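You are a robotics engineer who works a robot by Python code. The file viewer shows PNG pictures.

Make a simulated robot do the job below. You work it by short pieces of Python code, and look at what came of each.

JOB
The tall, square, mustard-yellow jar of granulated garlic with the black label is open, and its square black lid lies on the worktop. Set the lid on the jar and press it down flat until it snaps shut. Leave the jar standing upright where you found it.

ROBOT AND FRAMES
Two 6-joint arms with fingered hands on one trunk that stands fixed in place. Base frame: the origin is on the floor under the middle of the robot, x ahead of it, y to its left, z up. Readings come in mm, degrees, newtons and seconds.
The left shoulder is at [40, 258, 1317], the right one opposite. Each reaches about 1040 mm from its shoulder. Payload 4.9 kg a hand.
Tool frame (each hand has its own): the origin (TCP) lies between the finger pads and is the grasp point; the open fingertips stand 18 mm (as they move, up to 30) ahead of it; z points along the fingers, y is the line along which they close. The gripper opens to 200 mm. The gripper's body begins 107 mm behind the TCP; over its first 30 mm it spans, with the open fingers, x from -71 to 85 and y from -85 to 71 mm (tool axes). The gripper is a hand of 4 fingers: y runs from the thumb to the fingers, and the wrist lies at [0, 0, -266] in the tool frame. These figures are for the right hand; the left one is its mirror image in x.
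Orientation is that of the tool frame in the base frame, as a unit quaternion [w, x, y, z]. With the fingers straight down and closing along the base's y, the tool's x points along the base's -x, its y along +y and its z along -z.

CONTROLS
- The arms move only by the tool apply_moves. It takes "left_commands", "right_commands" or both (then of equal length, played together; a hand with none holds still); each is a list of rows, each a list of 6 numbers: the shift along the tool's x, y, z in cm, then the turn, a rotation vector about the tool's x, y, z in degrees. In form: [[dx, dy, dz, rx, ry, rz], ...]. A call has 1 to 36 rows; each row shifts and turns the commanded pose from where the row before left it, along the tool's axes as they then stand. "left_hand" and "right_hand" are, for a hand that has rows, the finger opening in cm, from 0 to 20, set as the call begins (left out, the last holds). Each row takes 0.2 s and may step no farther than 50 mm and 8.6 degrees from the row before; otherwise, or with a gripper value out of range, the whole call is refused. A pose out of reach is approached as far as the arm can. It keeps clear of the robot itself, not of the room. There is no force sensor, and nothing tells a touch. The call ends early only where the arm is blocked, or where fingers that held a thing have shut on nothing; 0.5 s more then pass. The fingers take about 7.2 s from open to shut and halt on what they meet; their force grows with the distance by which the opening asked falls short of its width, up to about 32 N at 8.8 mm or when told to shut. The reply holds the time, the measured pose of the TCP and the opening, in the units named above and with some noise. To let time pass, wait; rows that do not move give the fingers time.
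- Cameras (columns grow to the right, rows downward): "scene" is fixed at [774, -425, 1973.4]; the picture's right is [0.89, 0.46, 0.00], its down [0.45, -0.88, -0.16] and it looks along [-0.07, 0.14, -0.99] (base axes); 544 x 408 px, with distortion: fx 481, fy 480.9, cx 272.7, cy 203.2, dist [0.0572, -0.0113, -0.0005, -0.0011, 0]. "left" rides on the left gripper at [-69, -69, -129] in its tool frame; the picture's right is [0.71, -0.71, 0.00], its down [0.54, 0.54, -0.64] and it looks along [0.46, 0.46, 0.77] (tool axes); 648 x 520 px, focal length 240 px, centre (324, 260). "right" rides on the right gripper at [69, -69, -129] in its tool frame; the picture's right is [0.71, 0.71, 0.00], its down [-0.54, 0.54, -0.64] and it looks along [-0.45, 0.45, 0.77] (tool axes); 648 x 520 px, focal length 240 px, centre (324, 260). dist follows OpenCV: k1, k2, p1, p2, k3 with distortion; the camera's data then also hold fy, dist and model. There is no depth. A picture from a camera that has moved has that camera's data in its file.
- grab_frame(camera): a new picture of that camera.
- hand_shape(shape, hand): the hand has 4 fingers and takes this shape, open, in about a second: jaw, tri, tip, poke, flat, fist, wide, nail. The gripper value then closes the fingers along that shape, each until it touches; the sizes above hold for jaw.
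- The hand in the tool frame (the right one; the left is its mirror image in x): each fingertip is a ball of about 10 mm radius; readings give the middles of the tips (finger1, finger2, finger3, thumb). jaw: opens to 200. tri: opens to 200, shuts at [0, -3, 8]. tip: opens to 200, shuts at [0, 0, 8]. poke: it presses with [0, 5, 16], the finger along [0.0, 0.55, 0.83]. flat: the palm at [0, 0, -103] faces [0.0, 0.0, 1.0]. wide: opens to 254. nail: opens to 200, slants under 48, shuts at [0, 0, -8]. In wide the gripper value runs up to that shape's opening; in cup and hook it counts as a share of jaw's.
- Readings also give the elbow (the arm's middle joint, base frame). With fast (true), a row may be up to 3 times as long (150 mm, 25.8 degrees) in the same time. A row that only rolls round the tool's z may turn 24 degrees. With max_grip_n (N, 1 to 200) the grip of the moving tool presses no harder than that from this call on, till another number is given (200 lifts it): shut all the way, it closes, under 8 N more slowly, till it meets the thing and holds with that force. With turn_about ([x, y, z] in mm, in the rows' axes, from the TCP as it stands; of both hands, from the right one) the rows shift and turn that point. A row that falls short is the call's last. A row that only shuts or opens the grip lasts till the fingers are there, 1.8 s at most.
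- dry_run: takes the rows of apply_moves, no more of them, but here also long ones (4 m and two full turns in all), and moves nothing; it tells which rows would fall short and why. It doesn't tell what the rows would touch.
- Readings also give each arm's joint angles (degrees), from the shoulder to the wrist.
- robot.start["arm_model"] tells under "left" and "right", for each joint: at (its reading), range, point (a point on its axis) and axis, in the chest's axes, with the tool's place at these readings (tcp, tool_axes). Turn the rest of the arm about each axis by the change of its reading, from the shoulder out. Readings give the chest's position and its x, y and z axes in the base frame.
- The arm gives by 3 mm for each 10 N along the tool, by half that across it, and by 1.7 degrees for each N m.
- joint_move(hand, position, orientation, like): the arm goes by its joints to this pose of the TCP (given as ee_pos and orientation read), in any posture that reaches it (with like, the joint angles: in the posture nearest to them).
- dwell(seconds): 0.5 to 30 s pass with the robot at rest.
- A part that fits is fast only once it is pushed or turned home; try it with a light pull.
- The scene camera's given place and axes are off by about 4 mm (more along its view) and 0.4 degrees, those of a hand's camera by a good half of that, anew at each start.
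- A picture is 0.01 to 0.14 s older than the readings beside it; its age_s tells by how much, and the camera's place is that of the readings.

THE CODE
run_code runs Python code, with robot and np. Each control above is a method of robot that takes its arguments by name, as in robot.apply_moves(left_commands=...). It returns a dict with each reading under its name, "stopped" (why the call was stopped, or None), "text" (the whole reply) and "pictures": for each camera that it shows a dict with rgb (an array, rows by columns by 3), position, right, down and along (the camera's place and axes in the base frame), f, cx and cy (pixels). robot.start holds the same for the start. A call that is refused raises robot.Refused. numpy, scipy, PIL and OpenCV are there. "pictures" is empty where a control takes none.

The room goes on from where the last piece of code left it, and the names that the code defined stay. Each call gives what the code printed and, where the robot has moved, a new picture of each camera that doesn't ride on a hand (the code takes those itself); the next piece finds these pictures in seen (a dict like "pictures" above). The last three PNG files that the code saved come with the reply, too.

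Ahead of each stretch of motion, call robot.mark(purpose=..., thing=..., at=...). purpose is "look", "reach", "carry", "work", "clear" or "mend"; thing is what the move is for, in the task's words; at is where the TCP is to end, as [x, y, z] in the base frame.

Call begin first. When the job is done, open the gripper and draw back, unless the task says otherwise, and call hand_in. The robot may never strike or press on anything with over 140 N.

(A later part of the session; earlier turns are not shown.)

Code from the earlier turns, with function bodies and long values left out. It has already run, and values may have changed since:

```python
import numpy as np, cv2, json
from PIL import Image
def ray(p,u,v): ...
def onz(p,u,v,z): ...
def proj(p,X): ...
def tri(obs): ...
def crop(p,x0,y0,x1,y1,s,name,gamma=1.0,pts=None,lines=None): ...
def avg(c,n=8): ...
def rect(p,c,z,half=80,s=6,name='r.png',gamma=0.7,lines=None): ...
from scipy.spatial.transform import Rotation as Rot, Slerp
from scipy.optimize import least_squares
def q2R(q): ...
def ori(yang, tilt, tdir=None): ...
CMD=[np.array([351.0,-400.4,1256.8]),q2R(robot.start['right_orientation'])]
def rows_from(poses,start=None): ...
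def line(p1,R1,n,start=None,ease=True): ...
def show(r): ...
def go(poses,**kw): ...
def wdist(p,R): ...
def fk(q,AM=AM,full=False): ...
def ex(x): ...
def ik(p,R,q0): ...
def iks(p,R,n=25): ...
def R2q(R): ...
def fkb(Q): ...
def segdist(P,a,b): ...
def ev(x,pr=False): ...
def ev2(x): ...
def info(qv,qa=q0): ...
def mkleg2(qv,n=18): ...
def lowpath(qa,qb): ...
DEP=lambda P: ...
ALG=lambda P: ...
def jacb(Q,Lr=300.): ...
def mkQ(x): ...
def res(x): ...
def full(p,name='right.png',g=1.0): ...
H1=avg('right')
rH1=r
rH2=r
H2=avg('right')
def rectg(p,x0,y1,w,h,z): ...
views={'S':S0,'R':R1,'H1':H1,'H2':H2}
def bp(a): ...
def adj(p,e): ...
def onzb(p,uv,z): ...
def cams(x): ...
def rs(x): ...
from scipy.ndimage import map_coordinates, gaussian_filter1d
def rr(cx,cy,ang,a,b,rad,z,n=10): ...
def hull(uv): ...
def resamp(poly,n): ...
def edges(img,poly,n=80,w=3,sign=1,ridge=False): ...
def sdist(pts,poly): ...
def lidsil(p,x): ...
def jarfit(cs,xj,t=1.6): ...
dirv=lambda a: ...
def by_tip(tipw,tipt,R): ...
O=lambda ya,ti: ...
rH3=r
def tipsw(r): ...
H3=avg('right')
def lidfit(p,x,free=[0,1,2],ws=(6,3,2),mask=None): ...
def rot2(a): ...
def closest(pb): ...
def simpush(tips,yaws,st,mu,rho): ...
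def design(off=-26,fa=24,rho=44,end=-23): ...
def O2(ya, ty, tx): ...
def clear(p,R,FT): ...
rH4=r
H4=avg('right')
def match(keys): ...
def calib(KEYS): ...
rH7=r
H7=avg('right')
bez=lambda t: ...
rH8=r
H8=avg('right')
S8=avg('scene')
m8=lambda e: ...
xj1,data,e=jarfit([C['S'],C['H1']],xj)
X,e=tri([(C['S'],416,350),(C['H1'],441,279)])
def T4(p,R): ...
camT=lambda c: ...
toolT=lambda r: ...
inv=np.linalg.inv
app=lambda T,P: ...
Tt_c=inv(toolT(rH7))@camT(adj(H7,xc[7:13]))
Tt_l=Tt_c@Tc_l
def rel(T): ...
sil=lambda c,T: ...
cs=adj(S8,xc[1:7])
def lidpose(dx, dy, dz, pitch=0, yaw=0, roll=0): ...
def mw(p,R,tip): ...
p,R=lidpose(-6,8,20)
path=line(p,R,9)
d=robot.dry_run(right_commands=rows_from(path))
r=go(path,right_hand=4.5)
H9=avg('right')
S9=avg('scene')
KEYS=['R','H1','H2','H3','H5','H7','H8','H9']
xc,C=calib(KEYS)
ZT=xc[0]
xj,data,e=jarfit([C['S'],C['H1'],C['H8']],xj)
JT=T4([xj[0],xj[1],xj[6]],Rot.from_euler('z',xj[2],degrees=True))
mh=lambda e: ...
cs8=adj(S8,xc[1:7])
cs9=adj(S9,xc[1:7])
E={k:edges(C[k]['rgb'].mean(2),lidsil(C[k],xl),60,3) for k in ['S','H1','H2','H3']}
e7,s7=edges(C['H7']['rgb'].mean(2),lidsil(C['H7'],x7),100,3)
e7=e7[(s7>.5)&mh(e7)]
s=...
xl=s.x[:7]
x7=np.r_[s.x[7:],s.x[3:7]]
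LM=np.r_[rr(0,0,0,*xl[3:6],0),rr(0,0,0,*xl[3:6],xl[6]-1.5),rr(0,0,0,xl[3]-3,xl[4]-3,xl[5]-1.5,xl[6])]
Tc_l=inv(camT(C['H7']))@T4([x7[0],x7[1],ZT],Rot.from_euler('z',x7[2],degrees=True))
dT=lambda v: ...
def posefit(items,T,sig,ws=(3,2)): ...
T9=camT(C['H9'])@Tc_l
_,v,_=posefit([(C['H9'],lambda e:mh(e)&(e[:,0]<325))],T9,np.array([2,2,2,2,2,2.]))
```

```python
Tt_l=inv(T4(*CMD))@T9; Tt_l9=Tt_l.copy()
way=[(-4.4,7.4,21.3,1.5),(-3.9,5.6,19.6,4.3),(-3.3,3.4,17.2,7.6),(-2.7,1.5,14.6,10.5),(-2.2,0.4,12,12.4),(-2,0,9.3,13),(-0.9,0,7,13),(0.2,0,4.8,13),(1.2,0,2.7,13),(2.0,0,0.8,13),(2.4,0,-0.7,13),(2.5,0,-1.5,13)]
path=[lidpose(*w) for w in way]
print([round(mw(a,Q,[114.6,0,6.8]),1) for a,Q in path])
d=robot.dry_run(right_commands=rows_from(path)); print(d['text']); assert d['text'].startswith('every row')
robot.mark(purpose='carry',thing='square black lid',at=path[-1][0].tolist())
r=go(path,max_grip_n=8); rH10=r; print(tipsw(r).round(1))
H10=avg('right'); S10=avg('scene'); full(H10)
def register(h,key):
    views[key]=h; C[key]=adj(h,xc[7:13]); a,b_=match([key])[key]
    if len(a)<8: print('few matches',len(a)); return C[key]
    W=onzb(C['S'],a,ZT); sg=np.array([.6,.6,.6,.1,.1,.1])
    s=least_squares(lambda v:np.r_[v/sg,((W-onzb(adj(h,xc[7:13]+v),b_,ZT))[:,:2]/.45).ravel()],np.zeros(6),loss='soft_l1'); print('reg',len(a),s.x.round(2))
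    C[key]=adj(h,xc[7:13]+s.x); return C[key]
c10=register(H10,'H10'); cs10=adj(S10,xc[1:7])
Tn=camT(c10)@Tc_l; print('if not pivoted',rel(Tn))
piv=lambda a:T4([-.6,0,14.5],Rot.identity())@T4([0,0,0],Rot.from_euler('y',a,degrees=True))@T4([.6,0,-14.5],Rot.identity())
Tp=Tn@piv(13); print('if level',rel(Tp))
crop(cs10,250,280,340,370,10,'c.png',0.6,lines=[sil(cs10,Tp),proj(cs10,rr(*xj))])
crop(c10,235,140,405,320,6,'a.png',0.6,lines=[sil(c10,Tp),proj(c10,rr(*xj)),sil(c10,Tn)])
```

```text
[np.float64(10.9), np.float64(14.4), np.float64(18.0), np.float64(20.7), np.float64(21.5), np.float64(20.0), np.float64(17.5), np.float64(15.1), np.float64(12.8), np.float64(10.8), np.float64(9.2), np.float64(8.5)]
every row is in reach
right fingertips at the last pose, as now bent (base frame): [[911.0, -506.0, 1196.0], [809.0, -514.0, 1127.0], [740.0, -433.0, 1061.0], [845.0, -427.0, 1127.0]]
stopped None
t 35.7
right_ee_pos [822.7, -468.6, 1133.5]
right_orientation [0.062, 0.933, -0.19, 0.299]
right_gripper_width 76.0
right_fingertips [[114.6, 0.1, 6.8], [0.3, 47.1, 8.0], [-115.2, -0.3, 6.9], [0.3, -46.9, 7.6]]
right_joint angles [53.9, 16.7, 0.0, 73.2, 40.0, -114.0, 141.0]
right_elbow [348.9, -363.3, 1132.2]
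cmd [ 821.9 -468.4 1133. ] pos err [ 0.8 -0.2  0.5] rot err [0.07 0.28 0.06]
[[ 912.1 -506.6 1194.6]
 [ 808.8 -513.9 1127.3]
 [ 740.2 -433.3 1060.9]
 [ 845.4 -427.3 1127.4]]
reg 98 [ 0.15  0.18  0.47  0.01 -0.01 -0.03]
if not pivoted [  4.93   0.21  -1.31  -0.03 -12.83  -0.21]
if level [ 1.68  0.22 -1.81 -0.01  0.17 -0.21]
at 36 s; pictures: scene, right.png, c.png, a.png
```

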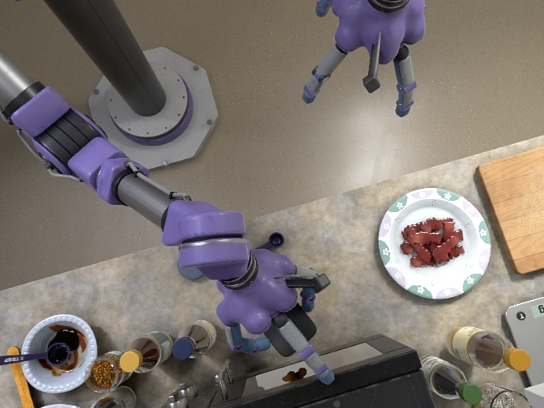

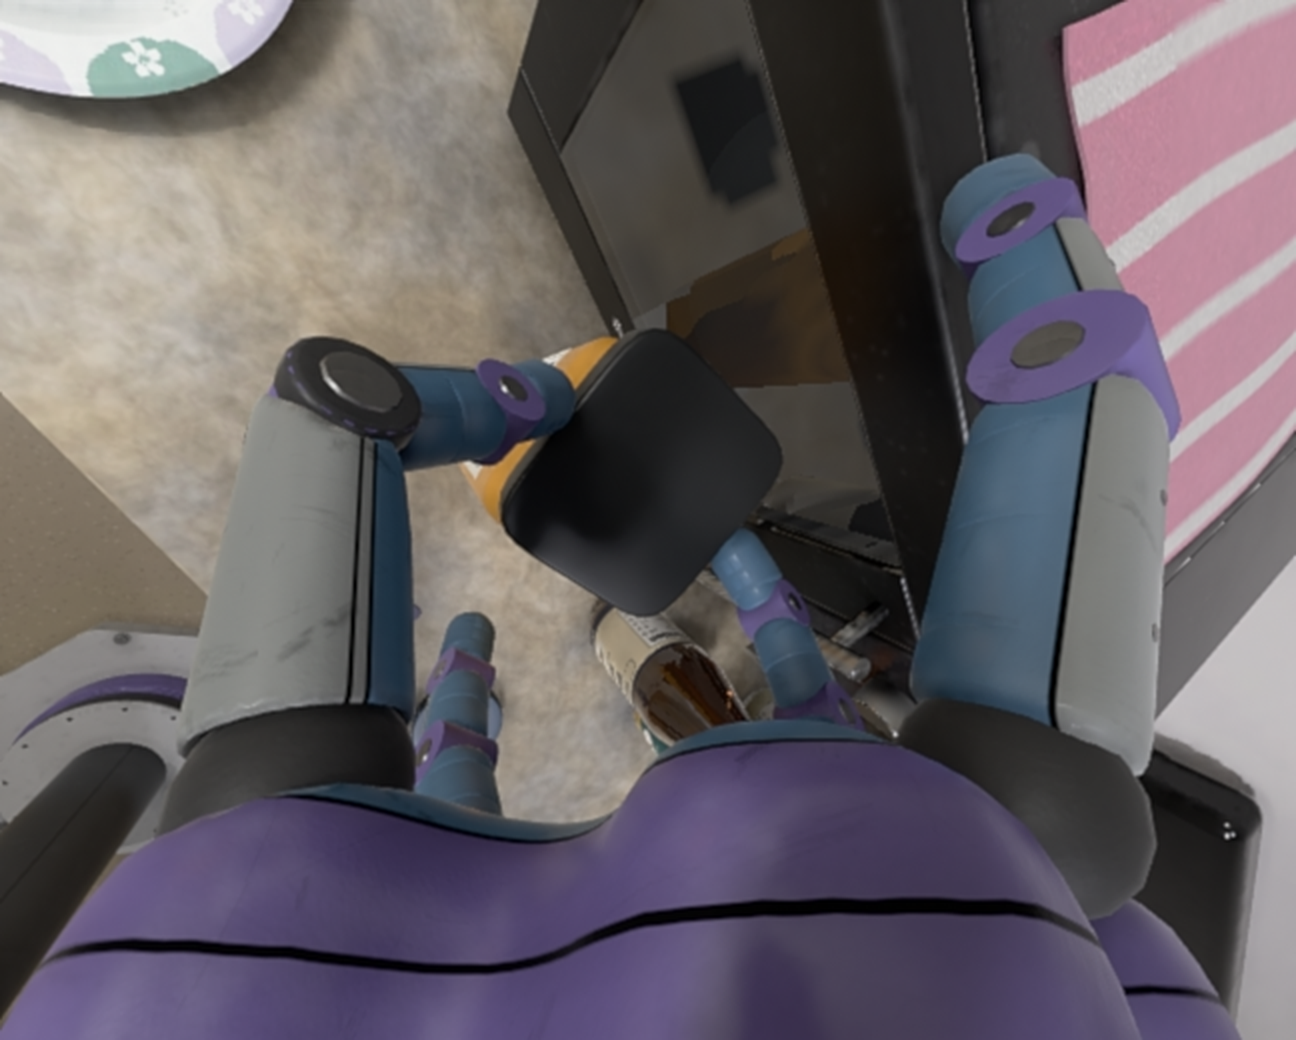

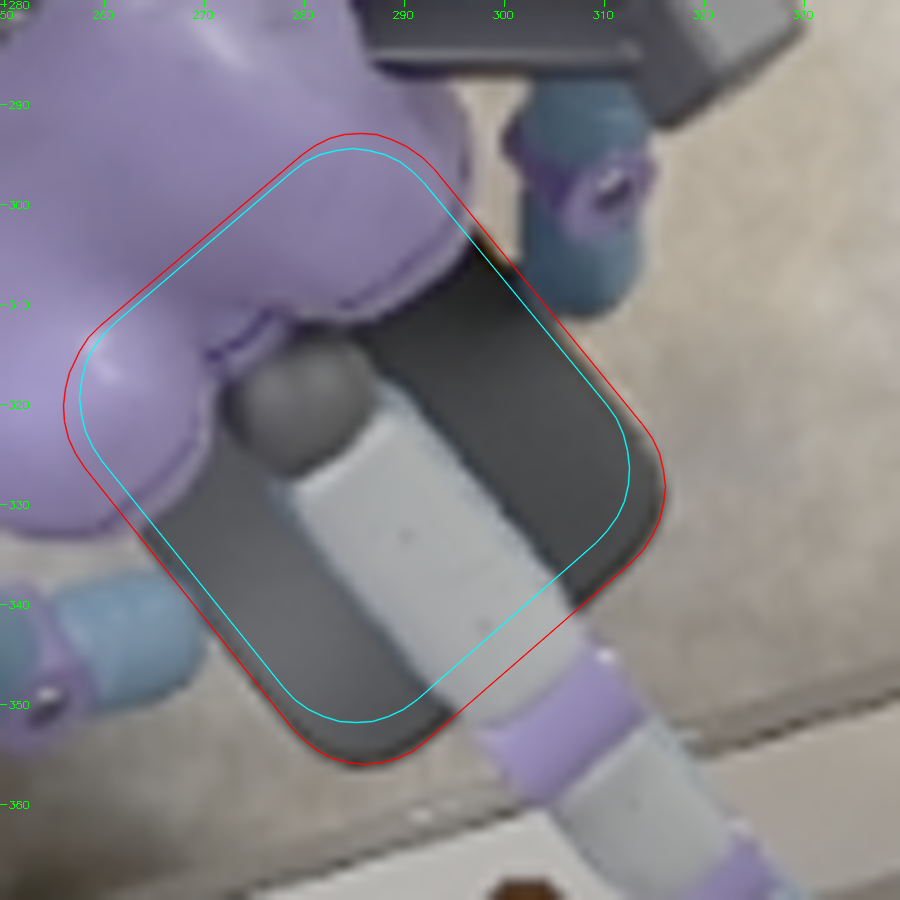

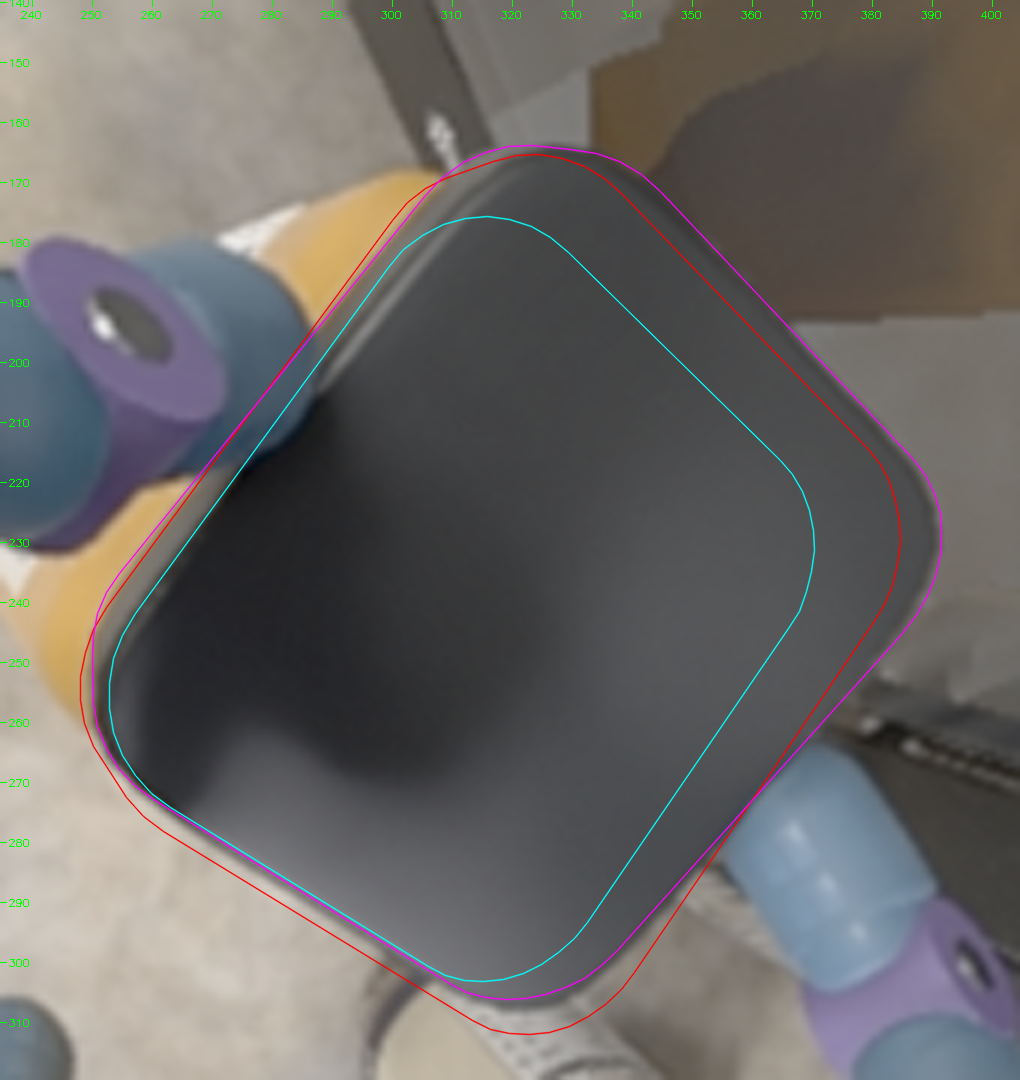

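```python
def cedges(rgb,poly,n=120,w=3):
    q_,nn=resamp(poly,n);s_=np.arange(-w,w+.01,.1);out=[];st=[]
    L=np.sqrt(np.clip(rgb,0,255))*12
    for a,b_ in zip(q_,nn):
        g=np.linalg.norm([gaussian_filter1d(map_coordinates(rgb[...,c],[(a[1]+s_*b_[1]),(a[0]+s_*b_[0])],order=1),6,order=1,mode='nearest') for c in range(3)],axis=0)
        i=g.argmax(); out.append(a+s_[i]*b_); st.append(g[i] if 1<i<len(s_)-2 else -1)
    return np.array(out),np.array(st)
def posefit(items,T,sig,ws=(3,2,1.5),thr=.45):
    v=np.zeros(6)
    for w in ws:
        dat=[]
        for c,mask in items:
            e_,st=cedges(c['rgb'],sil(c,T@dT(v)),140,w); dat.append((c,e_[(st>thr)&mask(e_)]))
        s=least_squares(lambda v:np.concatenate([sdist(e_,sil(c,T@dT(v)))/.35 for c,e_ in dat]+[v/sig]),v,loss='soft_l1'); v=s.x
    return T@dT(v),v,dat
big=np.array([9,9,9,9,9,9.])
for k in ['H7','H8','H9']:
    print(k,posefit([(C[k],mh)],camT(C[k])@Tc_l,big)[1].round(2))
ms=lambda e:((e[:,0]>308)&(e[:,1]>314)&(e[:,1]<339))|((e[:,1]>343)&(e[:,0]<293)&(e[:,0]>273))
print('hand only',rel(posefit([(c10,mh)],Tn@piv(4),big)[0]))
T10,v,dat=posefit([(c10,mh),(cs10,ms)],Tn@piv(4),big); print('both',rel(T10))
A=inv(JT)@T10; print('near foot',app(A,np.array([[-43.4,0,0],[-41.4,0,0],[-41.4,0,13.8]])).round(1),'far foot',app(A,np.array([[41.4,0,0],[43.4,0,0]])).round(1))
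# jar body from H1 and H8
def body(x,zs=None): return np.r_[rr(xj[0],xj[1],xj[2],x[0],x[1],x[2],ZT+2),rr(xj[0],xj[1],xj[2],x[0],x[1],x[2],x[3])]
for z in [1085,1090,1095,1100,1104]: print(z,app(inv(JT),np.array([onz(C['H1'],290,265.3,z),onz(C['H1'],290,273.3,z)])).round(1))
lab=tri([(C['H1'],262.4,214),(C['H2'],296.5,308.5),(C['H3'],291,338)]); print('label',app(inv(JT),lab[0][None]),lab[1])
xb=np.array([92,83,18,1088.])
def onface(c,u,v,y):
    o,d_=ray(c,u,v); o=app(inv(JT),o[None])[0]; d_=JT[:3,:3].T@d_; return o+d_*(y-o[1])/d_[1]
yf=app(inv(JT),lab[0][None])[0,1]
LAB=np.array([onface(C['H1'],u,v,yf) for u,v in [(262.4,214),(298.3,224.6),(310,260.8),(267.3,249.8)]]); print(LAB.round(1))
crop(C['H1'],235,200,330,330,8,'b.png',0.8,lines=[hull(proj(C['H1'],body(xb))),proj(C['H1'],body(xb)[40:])])
crop(c10,215,150,335,290,8,'a.png',0.7,lines=[sil(c10,T10),hull(proj(c10,body(xb))),proj(c10,app(JT,LAB))])
crop(C['H9'],235,140,335,250,8,'c.png',0.7,lines=[sil(C['H9'],T9),hull(proj(C['H9'],body(xb))),proj(C['H9'],app(JT,LAB))])
```

```text
H7 [-0.09  0.36  0.54 -0.58  0.28 -0.25]
H8 [-0.04  0.44  0.94 -0.89 -0.69 -0.44]
H9 [ 0.48  0.24  0.85 -1.03  0.47  0.41]
hand only [ 4.18  0.18 -0.76 -0.22 -9.56 -0.25]
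both [ 4.15  0.11 -0.77  0.11 -9.45 -0.35]
near foot [[-38.7   0.4  -7.9]
 [-36.7   0.4  -7.6]
 [-38.9   0.3   6. ]] far foot [[45.  -0.1  6. ]
 [47.  -0.2  6.4]]
1085 [[ -4.1  39.1 -30.6]
 [  1.8  25.  -30.6]]
1090 [[ -6.2  42.4 -25.6]
 [ -0.5  28.5 -25.6]]
1095 [[ -8.4  45.7 -20.6]
 [ -2.8  32.1 -20.6]]
1100 [[-10.6  49.  -15.6]
 [ -5.1  35.7 -15.6]]
1104 [[-12.3  51.7 -11.6]
 [ -6.9  38.5 -11.6]]
label [[ -37.22999074   41.17331678 -174.50581534]] [0.3528344765155928, 0.5122926720973913, 0.4438072781088964]
[[ -37.6   41.2 -173.9]
 [  37.1   41.2 -179. ]
 [  33.8   41.2  -53.5]
 [ -37.6   41.2  -53.7]]
at 36 s; pictures: b.png, a.png, c.png
```

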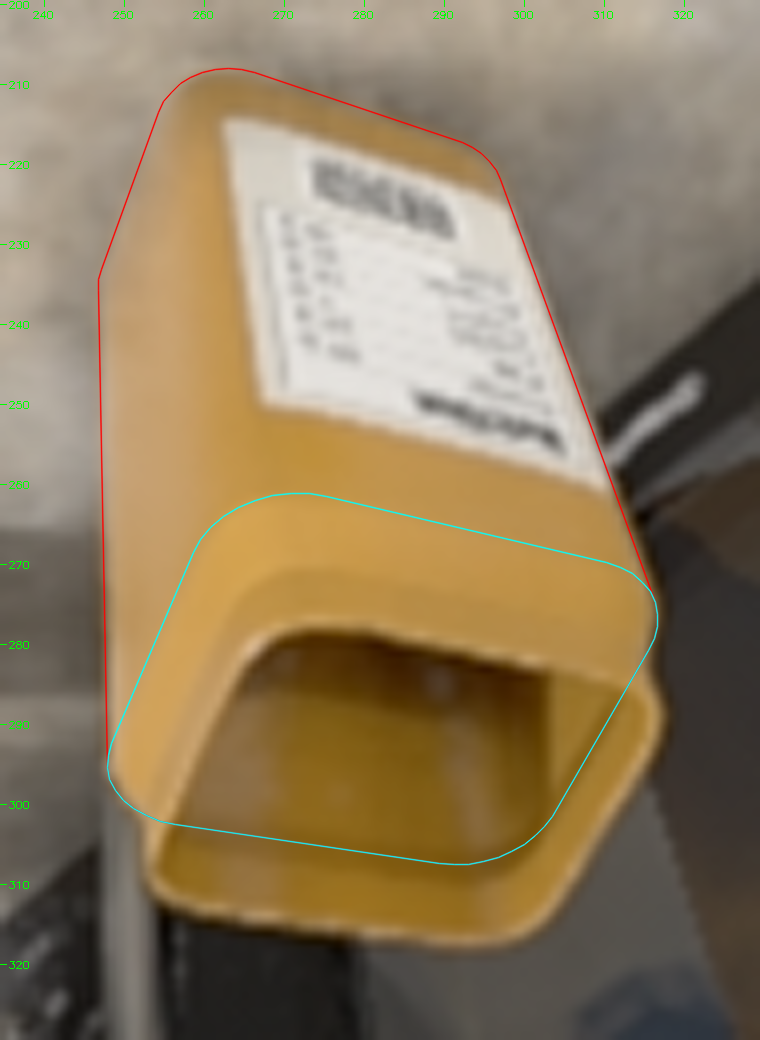

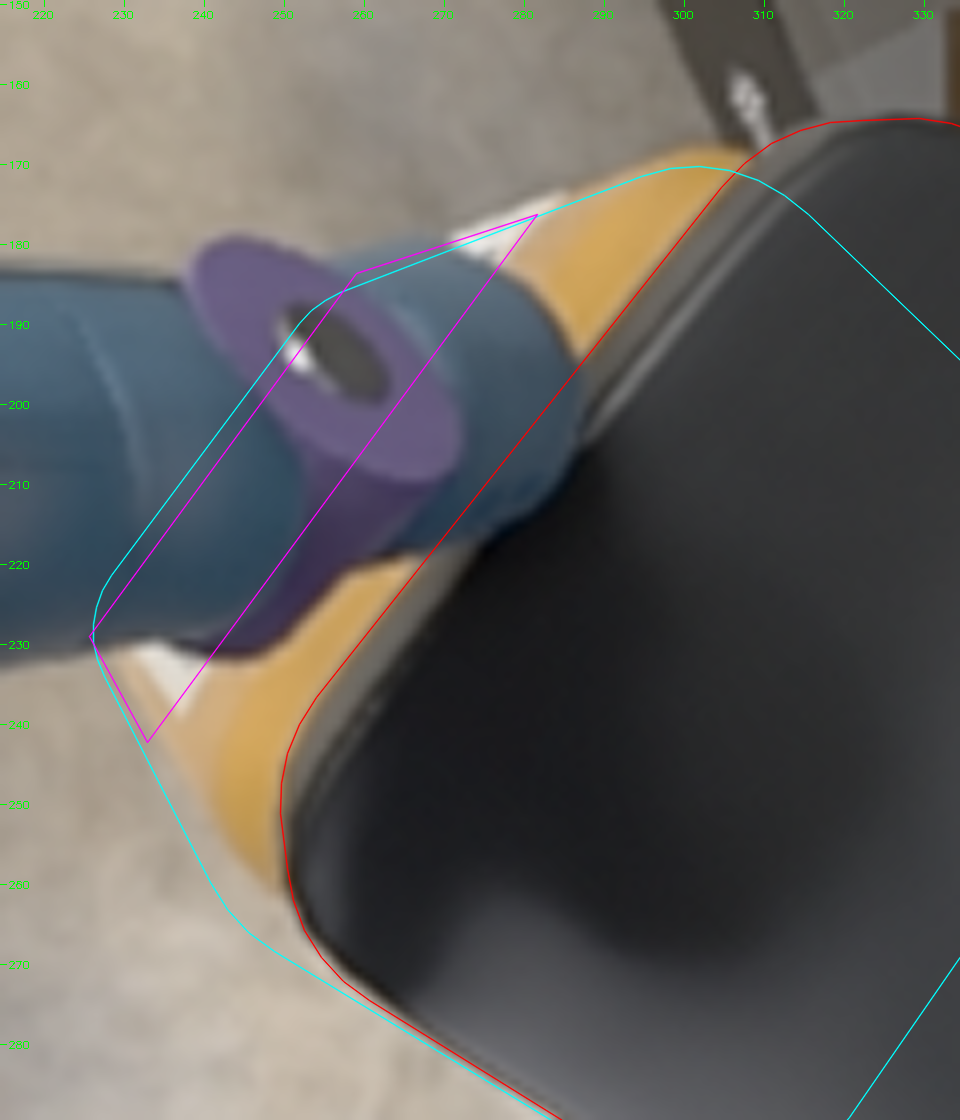

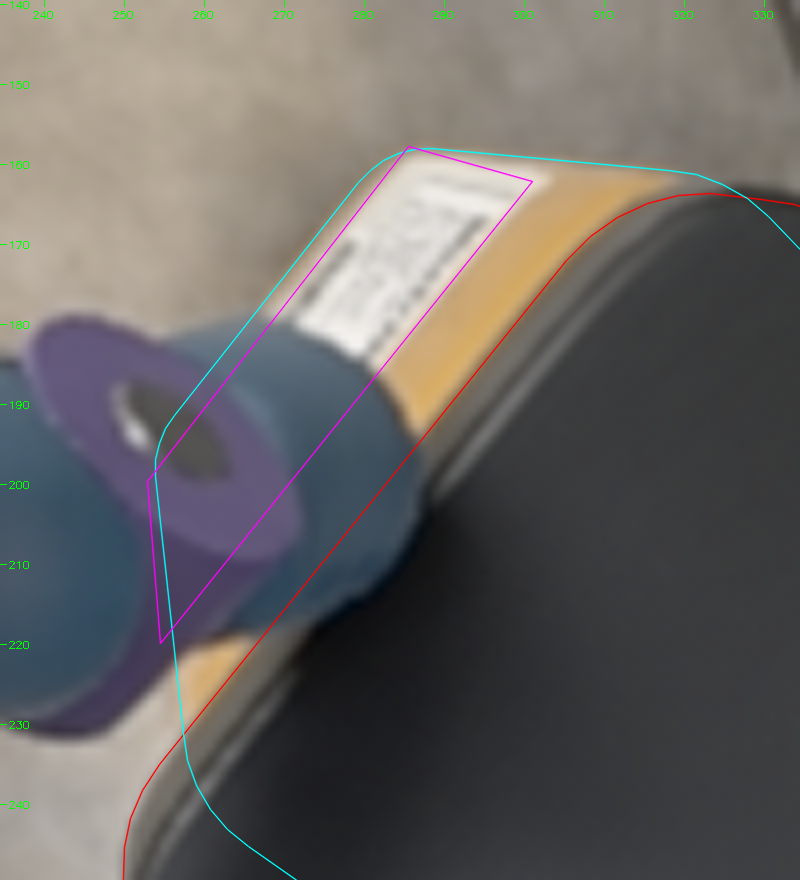

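```python
way=[(1.5,0,-1.9,13.3),(0.7,0,-2.8,13.8),(0.6,0,-4.1,14.3),(0.7,0,-5.5,14.8),(0.7,0,-6.9,15.2),(0.6,0,-8.0,15.5),(0.5,0,-8.6,15.5)]
path=[lidpose(*w) for w in way]
print([round(mw(a,Q,[114.6,0,6.8]),1) for a,Q in path])
r=go(path); rH11=r; print(tipsw(r).round(1))
H11=avg('right'); S11=avg('scene'); c11=register(H11,'H11'); cs11=adj(S11,xc[1:7])
Tn=camT(c11)@Tc_l; print('if level',rel(Tn@piv(15.5)))
def bestfit(items,Ts):
    out=[]
    for T in Ts:
        T_,v,dat=posefit(items,T,big); sc=sum((np.abs(sdist(e_,sil(c,T_)))<.6).sum() for c,e_ in dat); out.append((sc,T_)); print(sc,rel(T_))
    return max(out,key=lambda a:a[0])[1]
T11=bestfit([(c11,mh),(cs11,ms)],[Tn@piv(a) for a in (5,10,15)])
xb=np.array([90.4,81.8,18,1088.])
crop(c11,205,140,405,330,5,'a.png',0.7,lines=[sil(c11,T11),hull(proj(c11,body(xb)))])
crop(cs11,245,275,335,365,10,'c.png',0.6,lines=[sil(cs11,T11),proj(cs11,rr(*xj))])
```

```text
[np.float64(9.0), np.float64(9.5), np.float64(9.4), np.float64(9.2), np.float64(8.8), np.float64(8.5), np.float64(8.1)]
stopped None
t 37.4
right_ee_pos [821.0, -468.1, 1125.9]
right_orientation [0.067, 0.926, -0.19, 0.32]
right_gripper_width 76.1
right_fingertips [[114.6, 0.1, 6.8], [0.9, 47.0, 8.4], [-115.2, -0.3, 6.9], [0.3, -46.9, 7.6]]
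right_joint angles [50.9, 16.8, 0.0, 76.4, 38.2, -111.0, 140.3]
right_elbow [337.9, -368.9, 1117.7]
cmd [ 819.8 -467.5 1125.7] pos err [ 1.2 -0.6  0.2] rot err [ 0.01  0.2  -0.12]
[[ 907.7 -505.3 1191.4]
 [ 807.9 -513.6 1120. ]
 [ 741.7 -433.9 1049.3]
 [ 844.  -427.  1120. ]]
reg 89 [-0.12  0.29 -1.13  0.06 -0.07 -0.09]
if level [-0.33  1.08 -9.13  0.12  0.23 -0.22]
140 [ 1.78  0.81 -8.33 -0.68 -5.97  0.09]
140 [ 1.78  0.82 -8.33 -0.7  -5.98  0.08]
139 [ 1.78  0.81 -8.35 -0.7  -5.96  0.08]
at 37 s; pictures: scene, a.png, c.png
```

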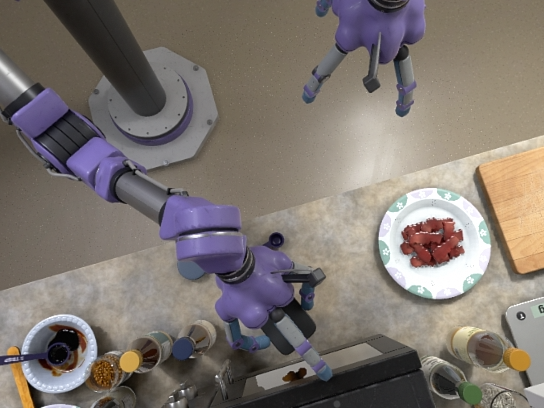

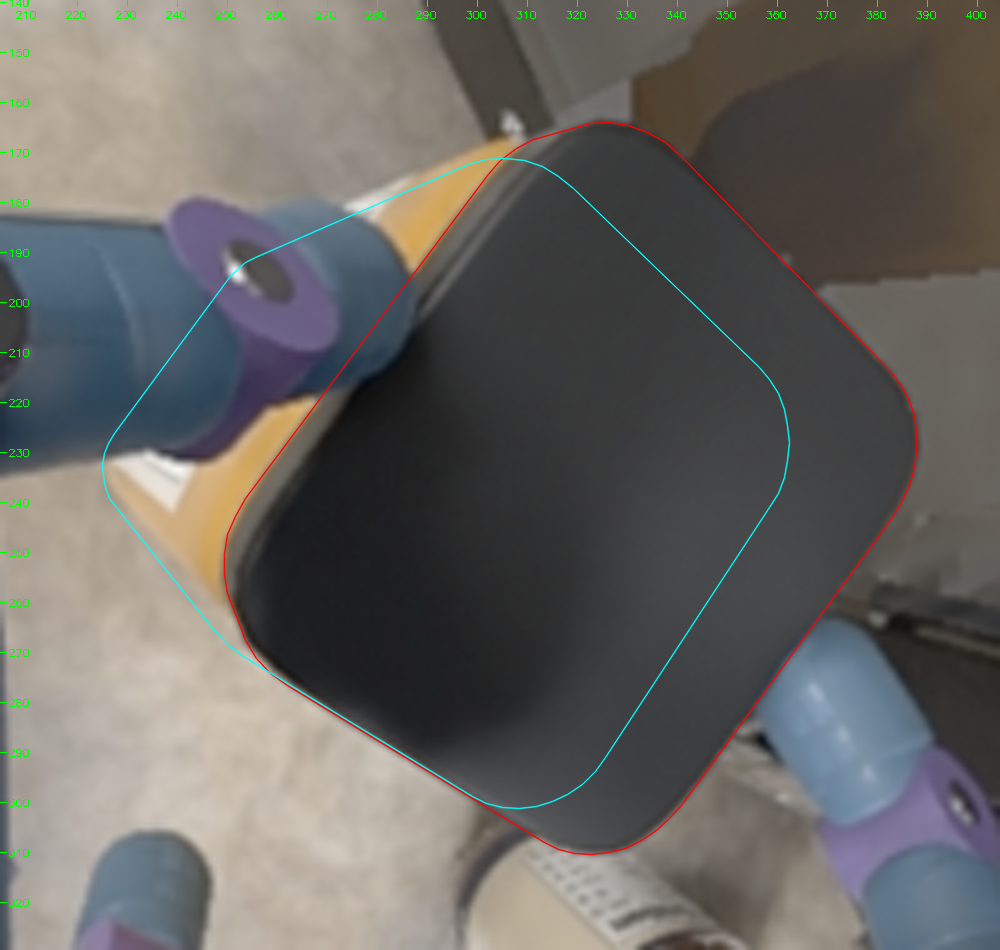

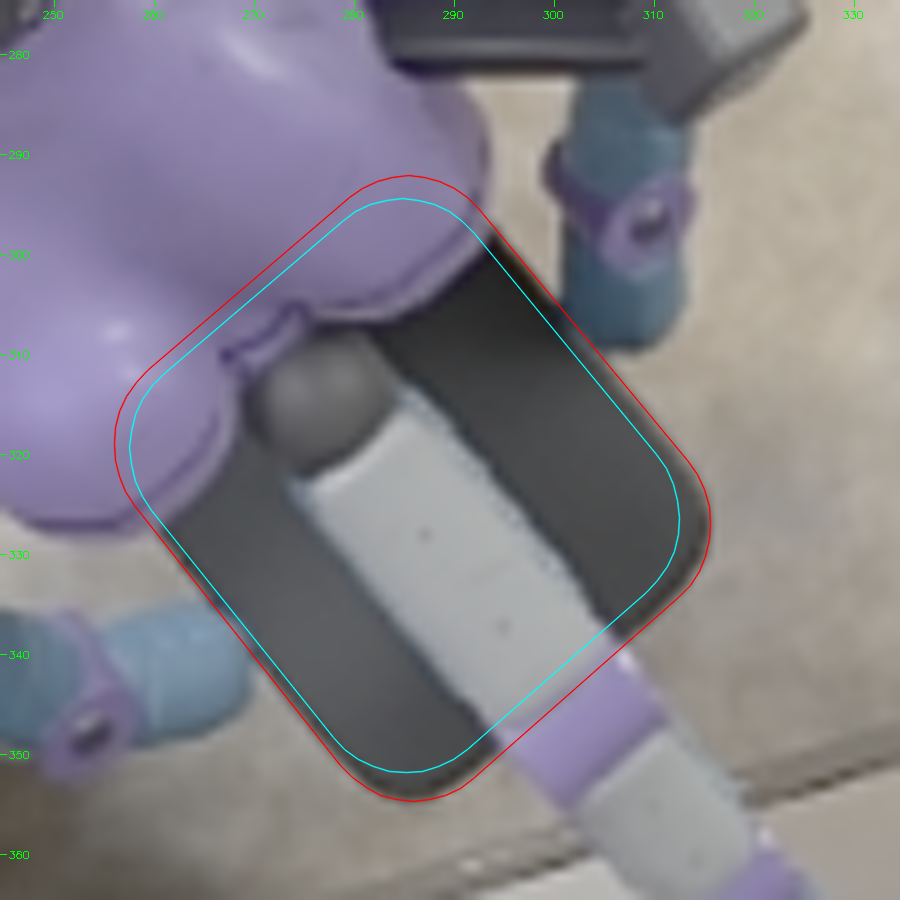

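```python
def yel(c): a=c['rgb']; return (a[...,0]-a[...,2])/(a.sum(2)+30)*400
def bodysil(c,xb,v=(0,0,0,0)):
    P_=np.r_[rr(v[0],v[2],0,*xb[:3],ZT+2-xj[6]),rr(v[1],v[3],0,*xb[:3],xb[3]-xj[6])]; return hull(proj(c,app(JT,P_)))
def facemap(c,y=41.2,s=5):
    X,Z=np.meshgrid(np.arange(-65,65,1/s),np.arange(15,-205,-1/s)); uv=proj(c,app(JT,np.c_[X.ravel(),np.full(X.size,y),Z.ravel()])).astype(np.float32).reshape(*X.shape,2)
    a=np.clip(cv2.remap(c['rgb'].astype(np.float32),uv[...,0],uv[...,1],cv2.INTER_CUBIC),0,255).astype(np.uint8)
    for x in (-37.5,37.5): a[::3,int((x+65)*s)]=(255,0,0)
    for z in (0,-53.6,-174.3): a[int((15-z)*s),::3]=(255,0,0)
    return a
Image.fromarray(np.hstack([facemap(C[k],s=4) for k in ['H1','H9','H10','H11']])).save('a.png')
crop(c11,215,155,325,280,9,'b.png',0.9)
```

```text
at 37 s; pictures: b.png
```

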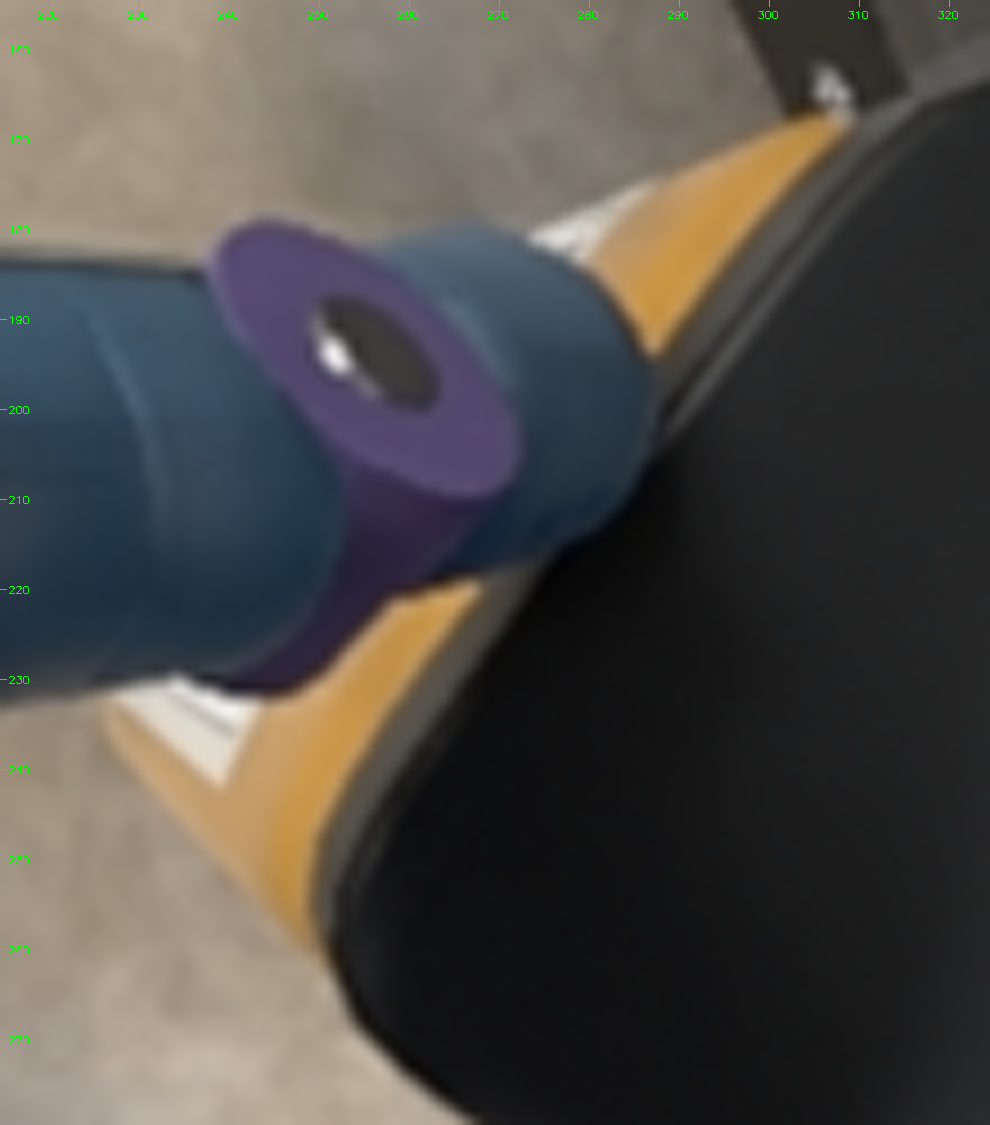

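View /workdir/runs/start0/a.png

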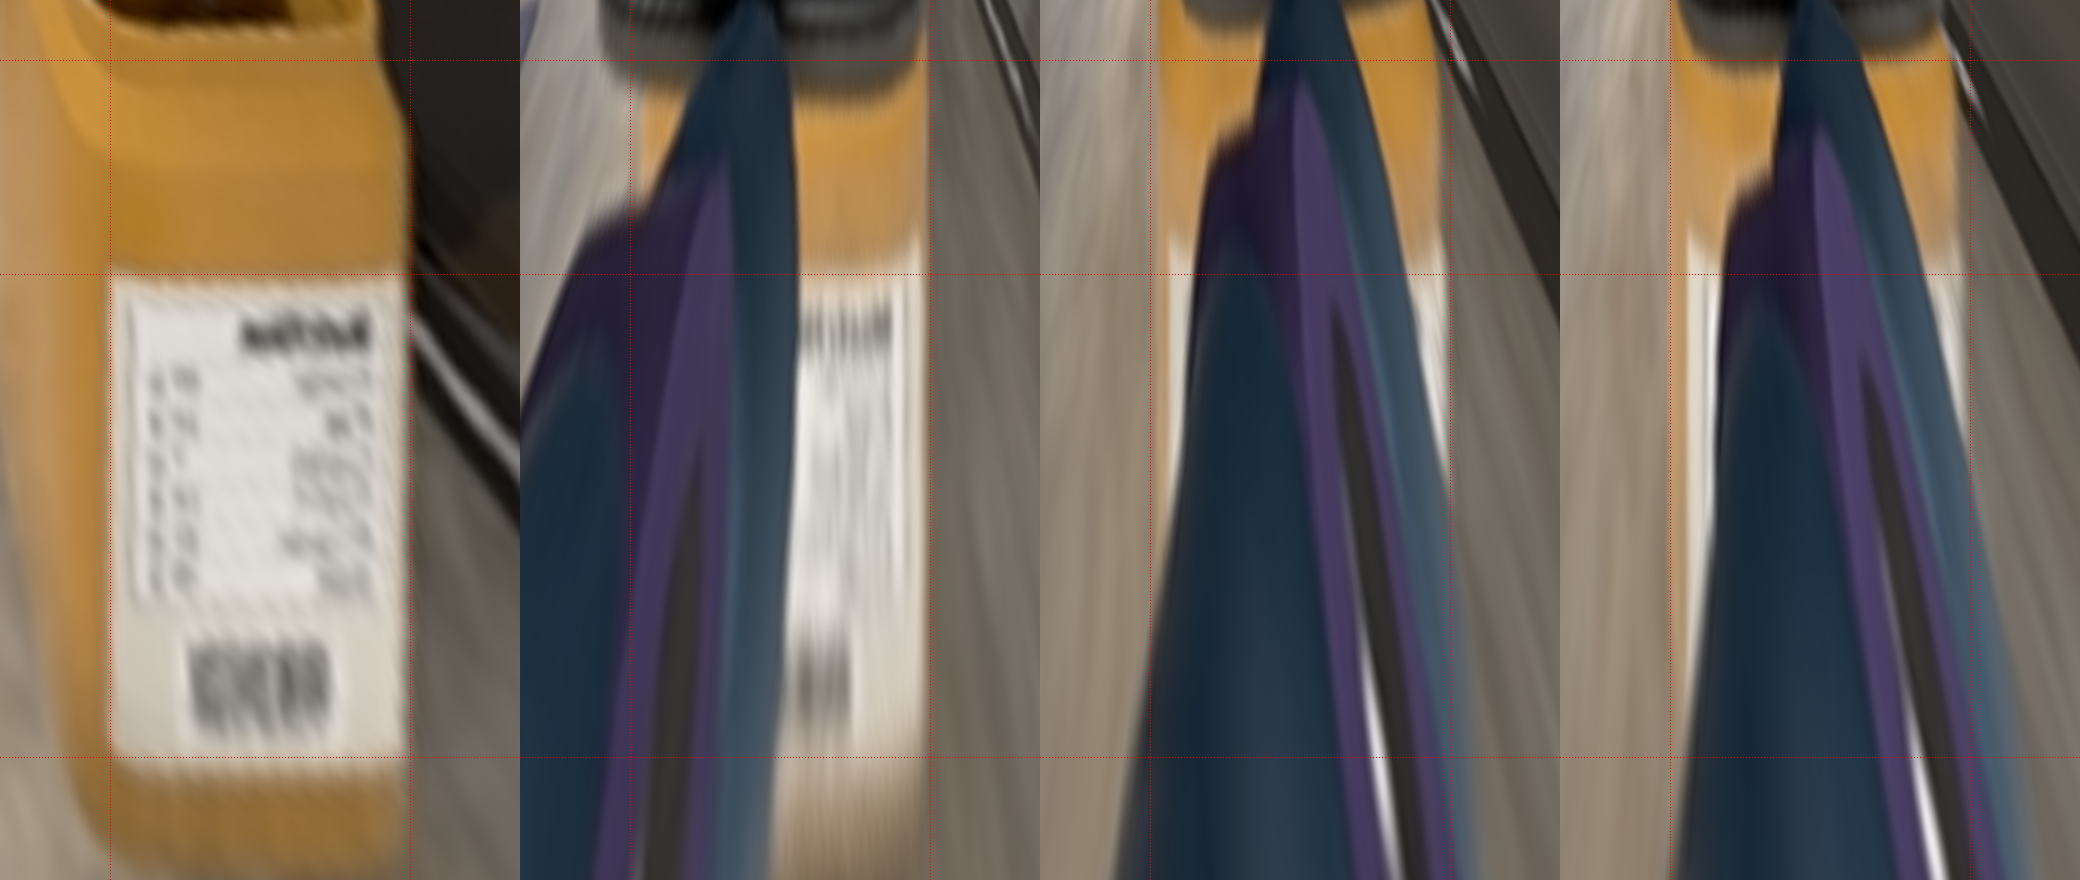

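```python
def lineedge(img,a,b_,n=12,w=3,sign=1):
    a,b_=np.array(a,float),np.array(b_,float); d=(b_-a)/np.linalg.norm(b_-a); nn=np.array([d[1],-d[0]]); s_=np.arange(-w,w+.01,.1); out=[]
    for t in np.linspace(0,1,n):
        c=a+(b_-a)*t; g=np.abs(gaussian_filter1d(map_coordinates(img,[c[1]+s_*nn[1],c[0]+s_*nn[0]],order=1),7,order=1,mode='nearest')); out.append(c+s_[g.argmax()]*nn)
    return np.array(out)
def offs(c,pts,xb):
    out=[]
    for q_ in pts:
        s=least_squares(lambda d:sdist(q_[None],bodysil(c,xb,(d[0],d[0],0,0))),[0.]); out.append((round(float(onface(c,*q_,33)[2])),round(float(s.x[0]),1)))
    return out
for k,segs in [('H1',[((248,240),(248.5,292)),((299,225),(315,270))]),('H8',[((383,202),(400,207))]),('H9',[((304,160.5),(316,161.5)),((256.5,224),(257.5,228))]),('H10',[((229,233),(242,253)),((286,173),(296,169.5))]),('H11',[((228,237),(247,258)),((289,174),(302,168))])]:
    for a,b_ in segs: print(k,offs(C[k],lineedge(yel(C[k]),a,b_,7),xb))
for k,a,b_ in [('H1',(262.8,218),(267,247)),('H10',(232,231.5),(236,237)),('H11',(229,233),(238,240.7))]:
    pts=lineedge(C[k]['rgb'][...,2],a,b_,5)
    print(k,'label edge',[[onface(C[k],*q_,y).round(1)[[0,2]].tolist() for q_ in pts[[0,2,4]]] for y in (38,39,41)], app(inv(JT),C[k]['position'][None]).round(1))
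```

```text
H1 [(-81, 0.3), (-57, 0.9), (-35, 0.4), (-14, -2.1), (4, -2.6), (20, -2.9), (35, -2.0)]
H1 [(-191, -1.7), (-162, 0.0), (-134, 0.2), (-108, 0.3), (-89, 6.4), (-66, 5.1), (-46, 5.9)]
H8 [(-72, 1.0), (-64, 0.4), (-58, 0.7), (-53, 2.4), (-45, 0.6), (-39, 1.0), (-34, 2.5)]
H9 [(-102, 2.1), (-88, 1.0), (-79, 1.1), (-64, -0.9), (-57, -0.3), (-52, 0.9), (-46, 1.5)]
H9 [(-74, 0.2), (-70, 0.3), (-68, -0.0), (-66, -0.3), (-64, -0.5), (-62, -0.7), (-59, -0.8)]
H10 [(-183, 5.3), (-145, 5.6), (-121, 2.0), (-94, 2.6), (-72, 2.6), (-52, 3.3), (-36, 3.0)]
H10 [(-92, 2.5), (-92, 4.4), (-78, 1.6), (-73, 1.7), (-68, 1.9), (-63, 2.1), (-61, 3.0)]
H11 [(-189, 7.3), (-150, 2.9), (-114, 3.3), (-85, 3.5), (-61, 3.4), (-41, 4.2), (-25, 3.2)]
H11 [(-91, 3.5), (-78, 1.4), (-70, 0.9), (-65, 1.3), (-61, 1.8), (-60, 3.8), (-57, 4.9)]
H1 label edge [[[-36.0, -164.7], [-36.3, -110.9], [-36.2, -66.5]], [[-36.4, -162.5], [-36.8, -108.9], [-36.7, -64.8]], [[-37.4, -158.1], [-37.7, -105.1], [-37.7, -61.4]]] [[-126.1  224.6  249. ]]
H10 label edge [[[-31.2, -125.8], [-34.0, -104.4], [-34.1, -81.1]], [[-30.9, -117.2], [-33.6, -96.4], [-33.7, -73.8]], [[-30.3, -100.1], [-32.9, -80.5], [-32.9, -59.3]]] [[-20.7  71.7 163.8]]
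H11 label edge [[[-33.8, -167.1], [-33.7, -112.3], [-33.7, -72.8]], [[-33.6, -157.7], [-33.5, -104.5], [-33.6, -66.2]], [[-33.4, -138.8], [-33.3, -88.9], [-33.3, -52.8]]] [[-29.2  72.3 155.5]]
at 37 s; pictures: none, as the robot has not moved
```

```python
way=[(1.2,-.1,-9.3,15.9),(2.0,-.3,-10.2,16.4),(2.6,-.4,-11.1,16.8),(2.8,-.4,-11.8,17)]
path=[lidpose(*w) for w in way]
print([round(mw(a,Q,[114.6,0,6.8]),1) for a,Q in path])
r=go(path); rH12=r; print(tipsw(r).round(1))
H12=avg('right'); S12=avg('scene'); c12=register(H12,'H12'); cs12=adj(S12,xc[1:7])
Tn=camT(c12)@Tc_l; print('if level',rel(Tn@piv(17)))
T12=bestfit([(c12,mh),(cs12,ms)],[Tn@piv(a) for a in (10,14,17)])
crop(c12,205,140,405,330,5,'a.png',0.7,lines=[sil(c12,T12),bodysil(c12,xb,(2.5,2.5,0,0))])
crop(cs12,245,275,335,365,10,'c.png',0.6,lines=[sil(cs12,T12),proj(cs12,rr(*xj))])
```

```text
[np.float64(7.9), np.float64(7.7), np.float64(7.4), np.float64(7.1)]
stopped None
t 38.4
right_ee_pos [822.8, -468.1, 1122.6]
right_orientation [0.069, 0.922, -0.187, 0.331]
right_gripper_width 76.1
right_fingertips [[114.6, 0.1, 6.8], [0.6, 46.1, 7.4], [-115.2, -0.3, 6.9], [-0.2, -45.3, 6.7]]
right_joint angles [49.7, 16.9, 0.0, 77.3, 36.6, -108.6, 139.3]
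right_elbow [334.1, -366.9, 1106.4]
cmd [ 821.6 -468.7 1122.4] pos err [1.2 0.6 0.2] rot err [0.01 0.33 0.12]
[[ 908.2 -504.2 1190.3]
 [ 809.5 -512.6 1117.4]
 [ 745.1 -435.1 1043.9]
 [ 844.3 -428.  1117.1]]
reg 81 [-0.15 -0.42 -0.3   0.05 -0.1  -0.02]
if level [  1.78   0.33 -12.61   0.     0.2   -0.22]
144 [  2.46  -1.11 -10.35  -0.37  -1.12  -0.22]
146 [  2.46  -1.1  -10.34  -0.39  -1.1   -0.22]
142 [  2.46  -1.12 -10.35  -0.35  -1.12  -0.19]
at 38 s; pictures: scene, a.png, c.png
```

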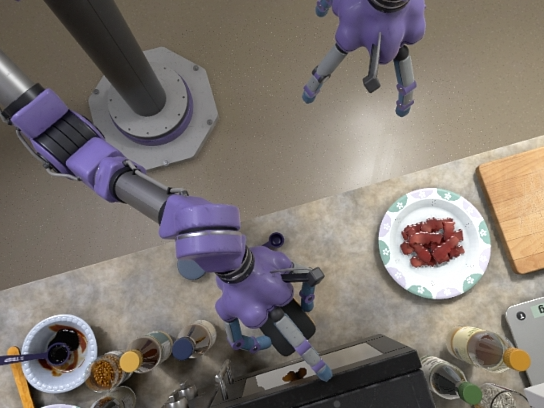

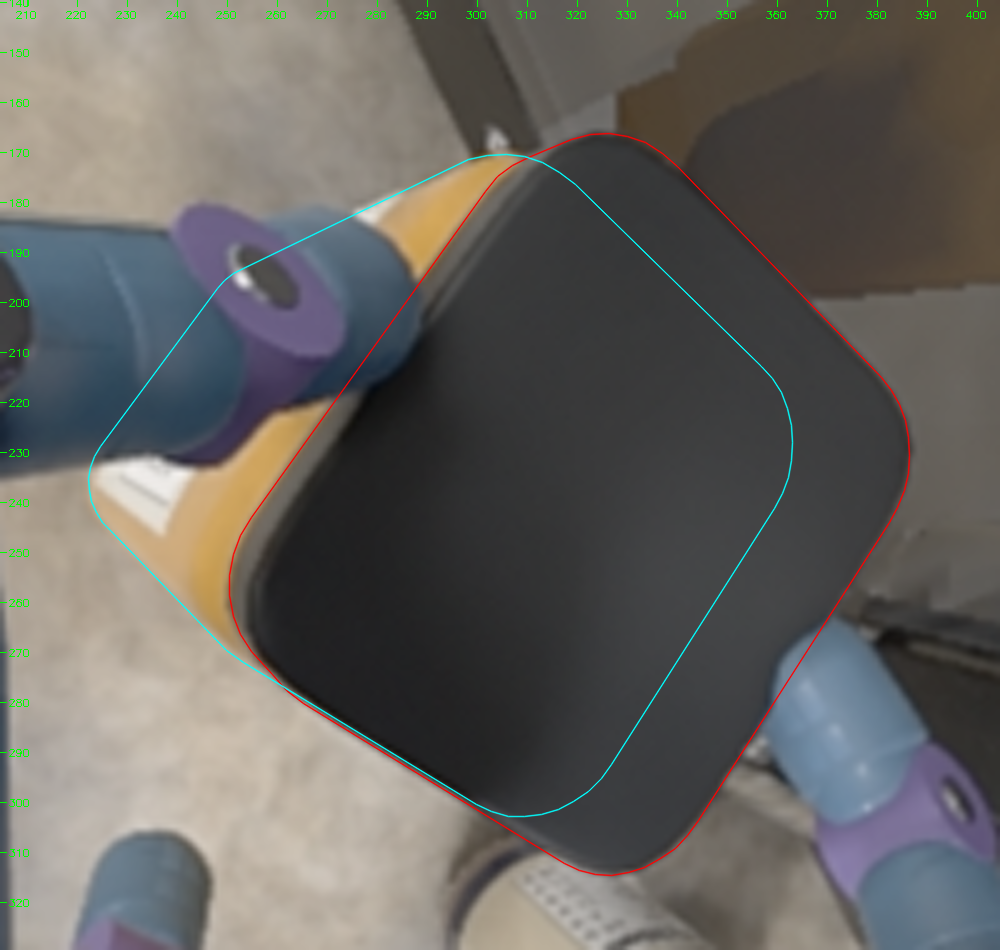

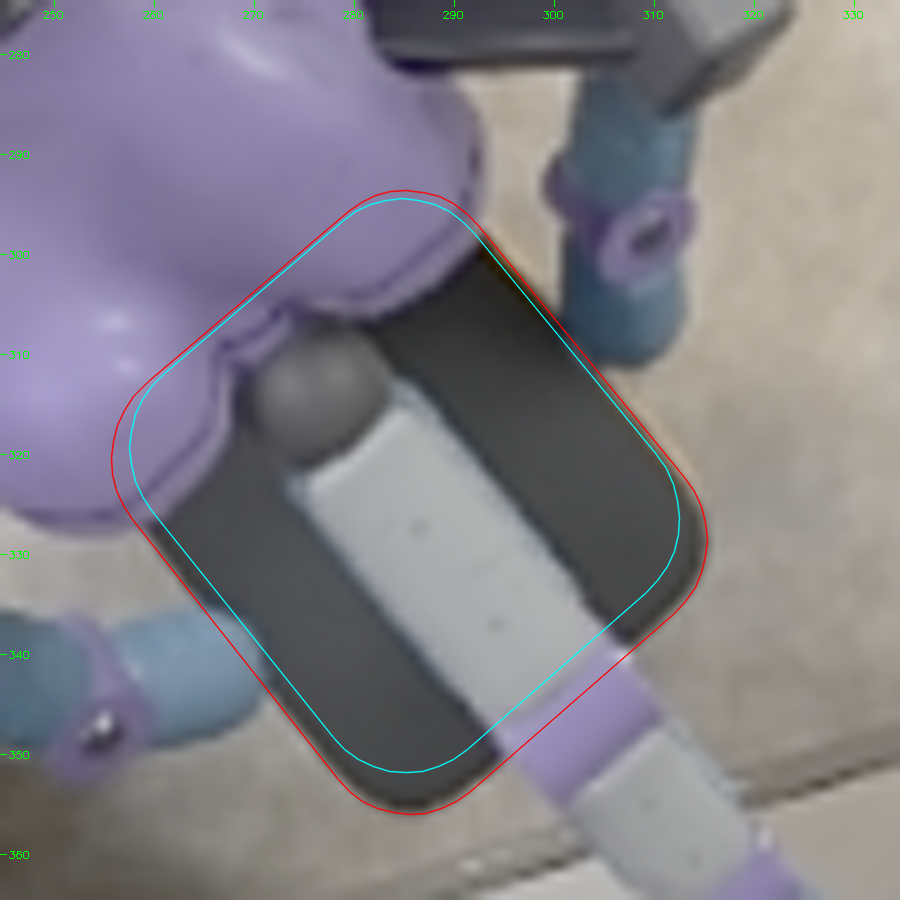

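```python
p0,Rs=CMD; c0=p0+Rs.apply([0,0,8.]); print(c0)
ya=xj[2]-90; RP=O(ya,36); cP=np.r_[c0[:2],1137.]
robot.mark(purpose='clear',thing='square black lid',at=by_tip(cP,[0,0,8],RP).tolist())
sl=Slerp([0,1],Rot.concatenate([Rs,RP]))
path=[(p0.copy(),Rs)]*2+[(by_tip(c0+(cP-c0)*t,[0,0,8],sl(t)),sl(t)) for t in (.15,.45,.8,1)]
r=go(path,right_hand=8.7); print(tipsw(r).round(1))
H13=avg('right'); S13=avg('scene'); c13=register(H13,'H13'); cs13=adj(S13,xc[1:7])
def mtips(c,r,rad=(24,17)):
    uv=proj(c,tipsw(r)[[3,1]]); return lambda e:(np.linalg.norm(e-uv[0],axis=1)>rad[0])&(np.linalg.norm(e-uv[1],axis=1)>rad[1])
T13=bestfit([(c13,mtips(c13,r)),(cs13,ms)],[T12])
crop(c13,205,140,405,330,5,'a.png',0.7,lines=[sil(c13,T13)])
a_=rel(T13)
if abs(a_[3])<3 and abs(a_[4])<3 and a_[2]<-7:
    robot.mark(purpose='reach',thing='square black lid',at=by_tip(cP-[0,0,3],[0,0,8],RP).tolist())
    r=go(line(by_tip(cP-[0,0,3],[0,0,8],RP),RP,14),right_hand=0,max_grip_n=200); print(tipsw(r).round(1))
    H14=avg('right'); S14=avg('scene'); full(H14); rH14=r
```

```text
[ 826.3072686  -470.75619719 1116.22780177]
stopped None
t 40.6
right_ee_pos [821.9, -468.8, 1144.0]
right_orientation [0.061, 0.932, -0.187, 0.305]
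right_gripper_width 87.9
right_fingertips [[146.1, 0.5, -14.2], [-0.6, 52.5, 8.1], [-145.9, 0.5, -13.0], [-0.4, -53.4, 7.5]]
right_joint angles [54.4, 16.9, 0.0, 73.6, 40.6, -114.4, 140.8]
right_elbow [350.3, -365.7, 1135.4]
cmd [ 822.  -468.9 1143.5] pos err [-0.1  0.1  0.5] rot err [-0.07 -0.23  0.24]
[[ 922.7 -511.5 1241.8]
 [ 805.6 -518.9 1137.1]
 [ 706.1 -420.9 1068.2]
 [ 846.3 -421.1 1137.7]]
reg 111 [ 0.13  0.73  0.14 -0.02 -0.06  0.03]
155 [  2.75  -0.37 -11.75  -0.29  -0.26  -0.26]
stopped None
t 46.8
right_ee_pos [822.1, -468.8, 1141.5]
right_orientation [0.062, 0.932, -0.186, 0.305]
right_gripper_width 0.1
right_fingertips [[131.4, -0.2, -1.7], [1.1, 9.4, 7.8], [-132.4, -0.6, -2.1], [0.4, -7.1, 6.5]]
right_joint angles [54.1, 16.9, 0.0, 73.7, 40.4, -114.1, 140.7]
right_elbow [352.6, -367.9, 1132.7]
cmd [ 822.  -468.9 1140.5] pos err [0.1 0.1 1. ] rot err [-0.21 -0.2   0.31]
[[ 919.1 -508.8 1220.6]
 [ 823.6 -479.6 1135.9]
 [ 722.6 -426.9 1064.9]
 [ 828.7 -463.9 1136.5]]
at 47 s; pictures: scene, a.png, right.png
```

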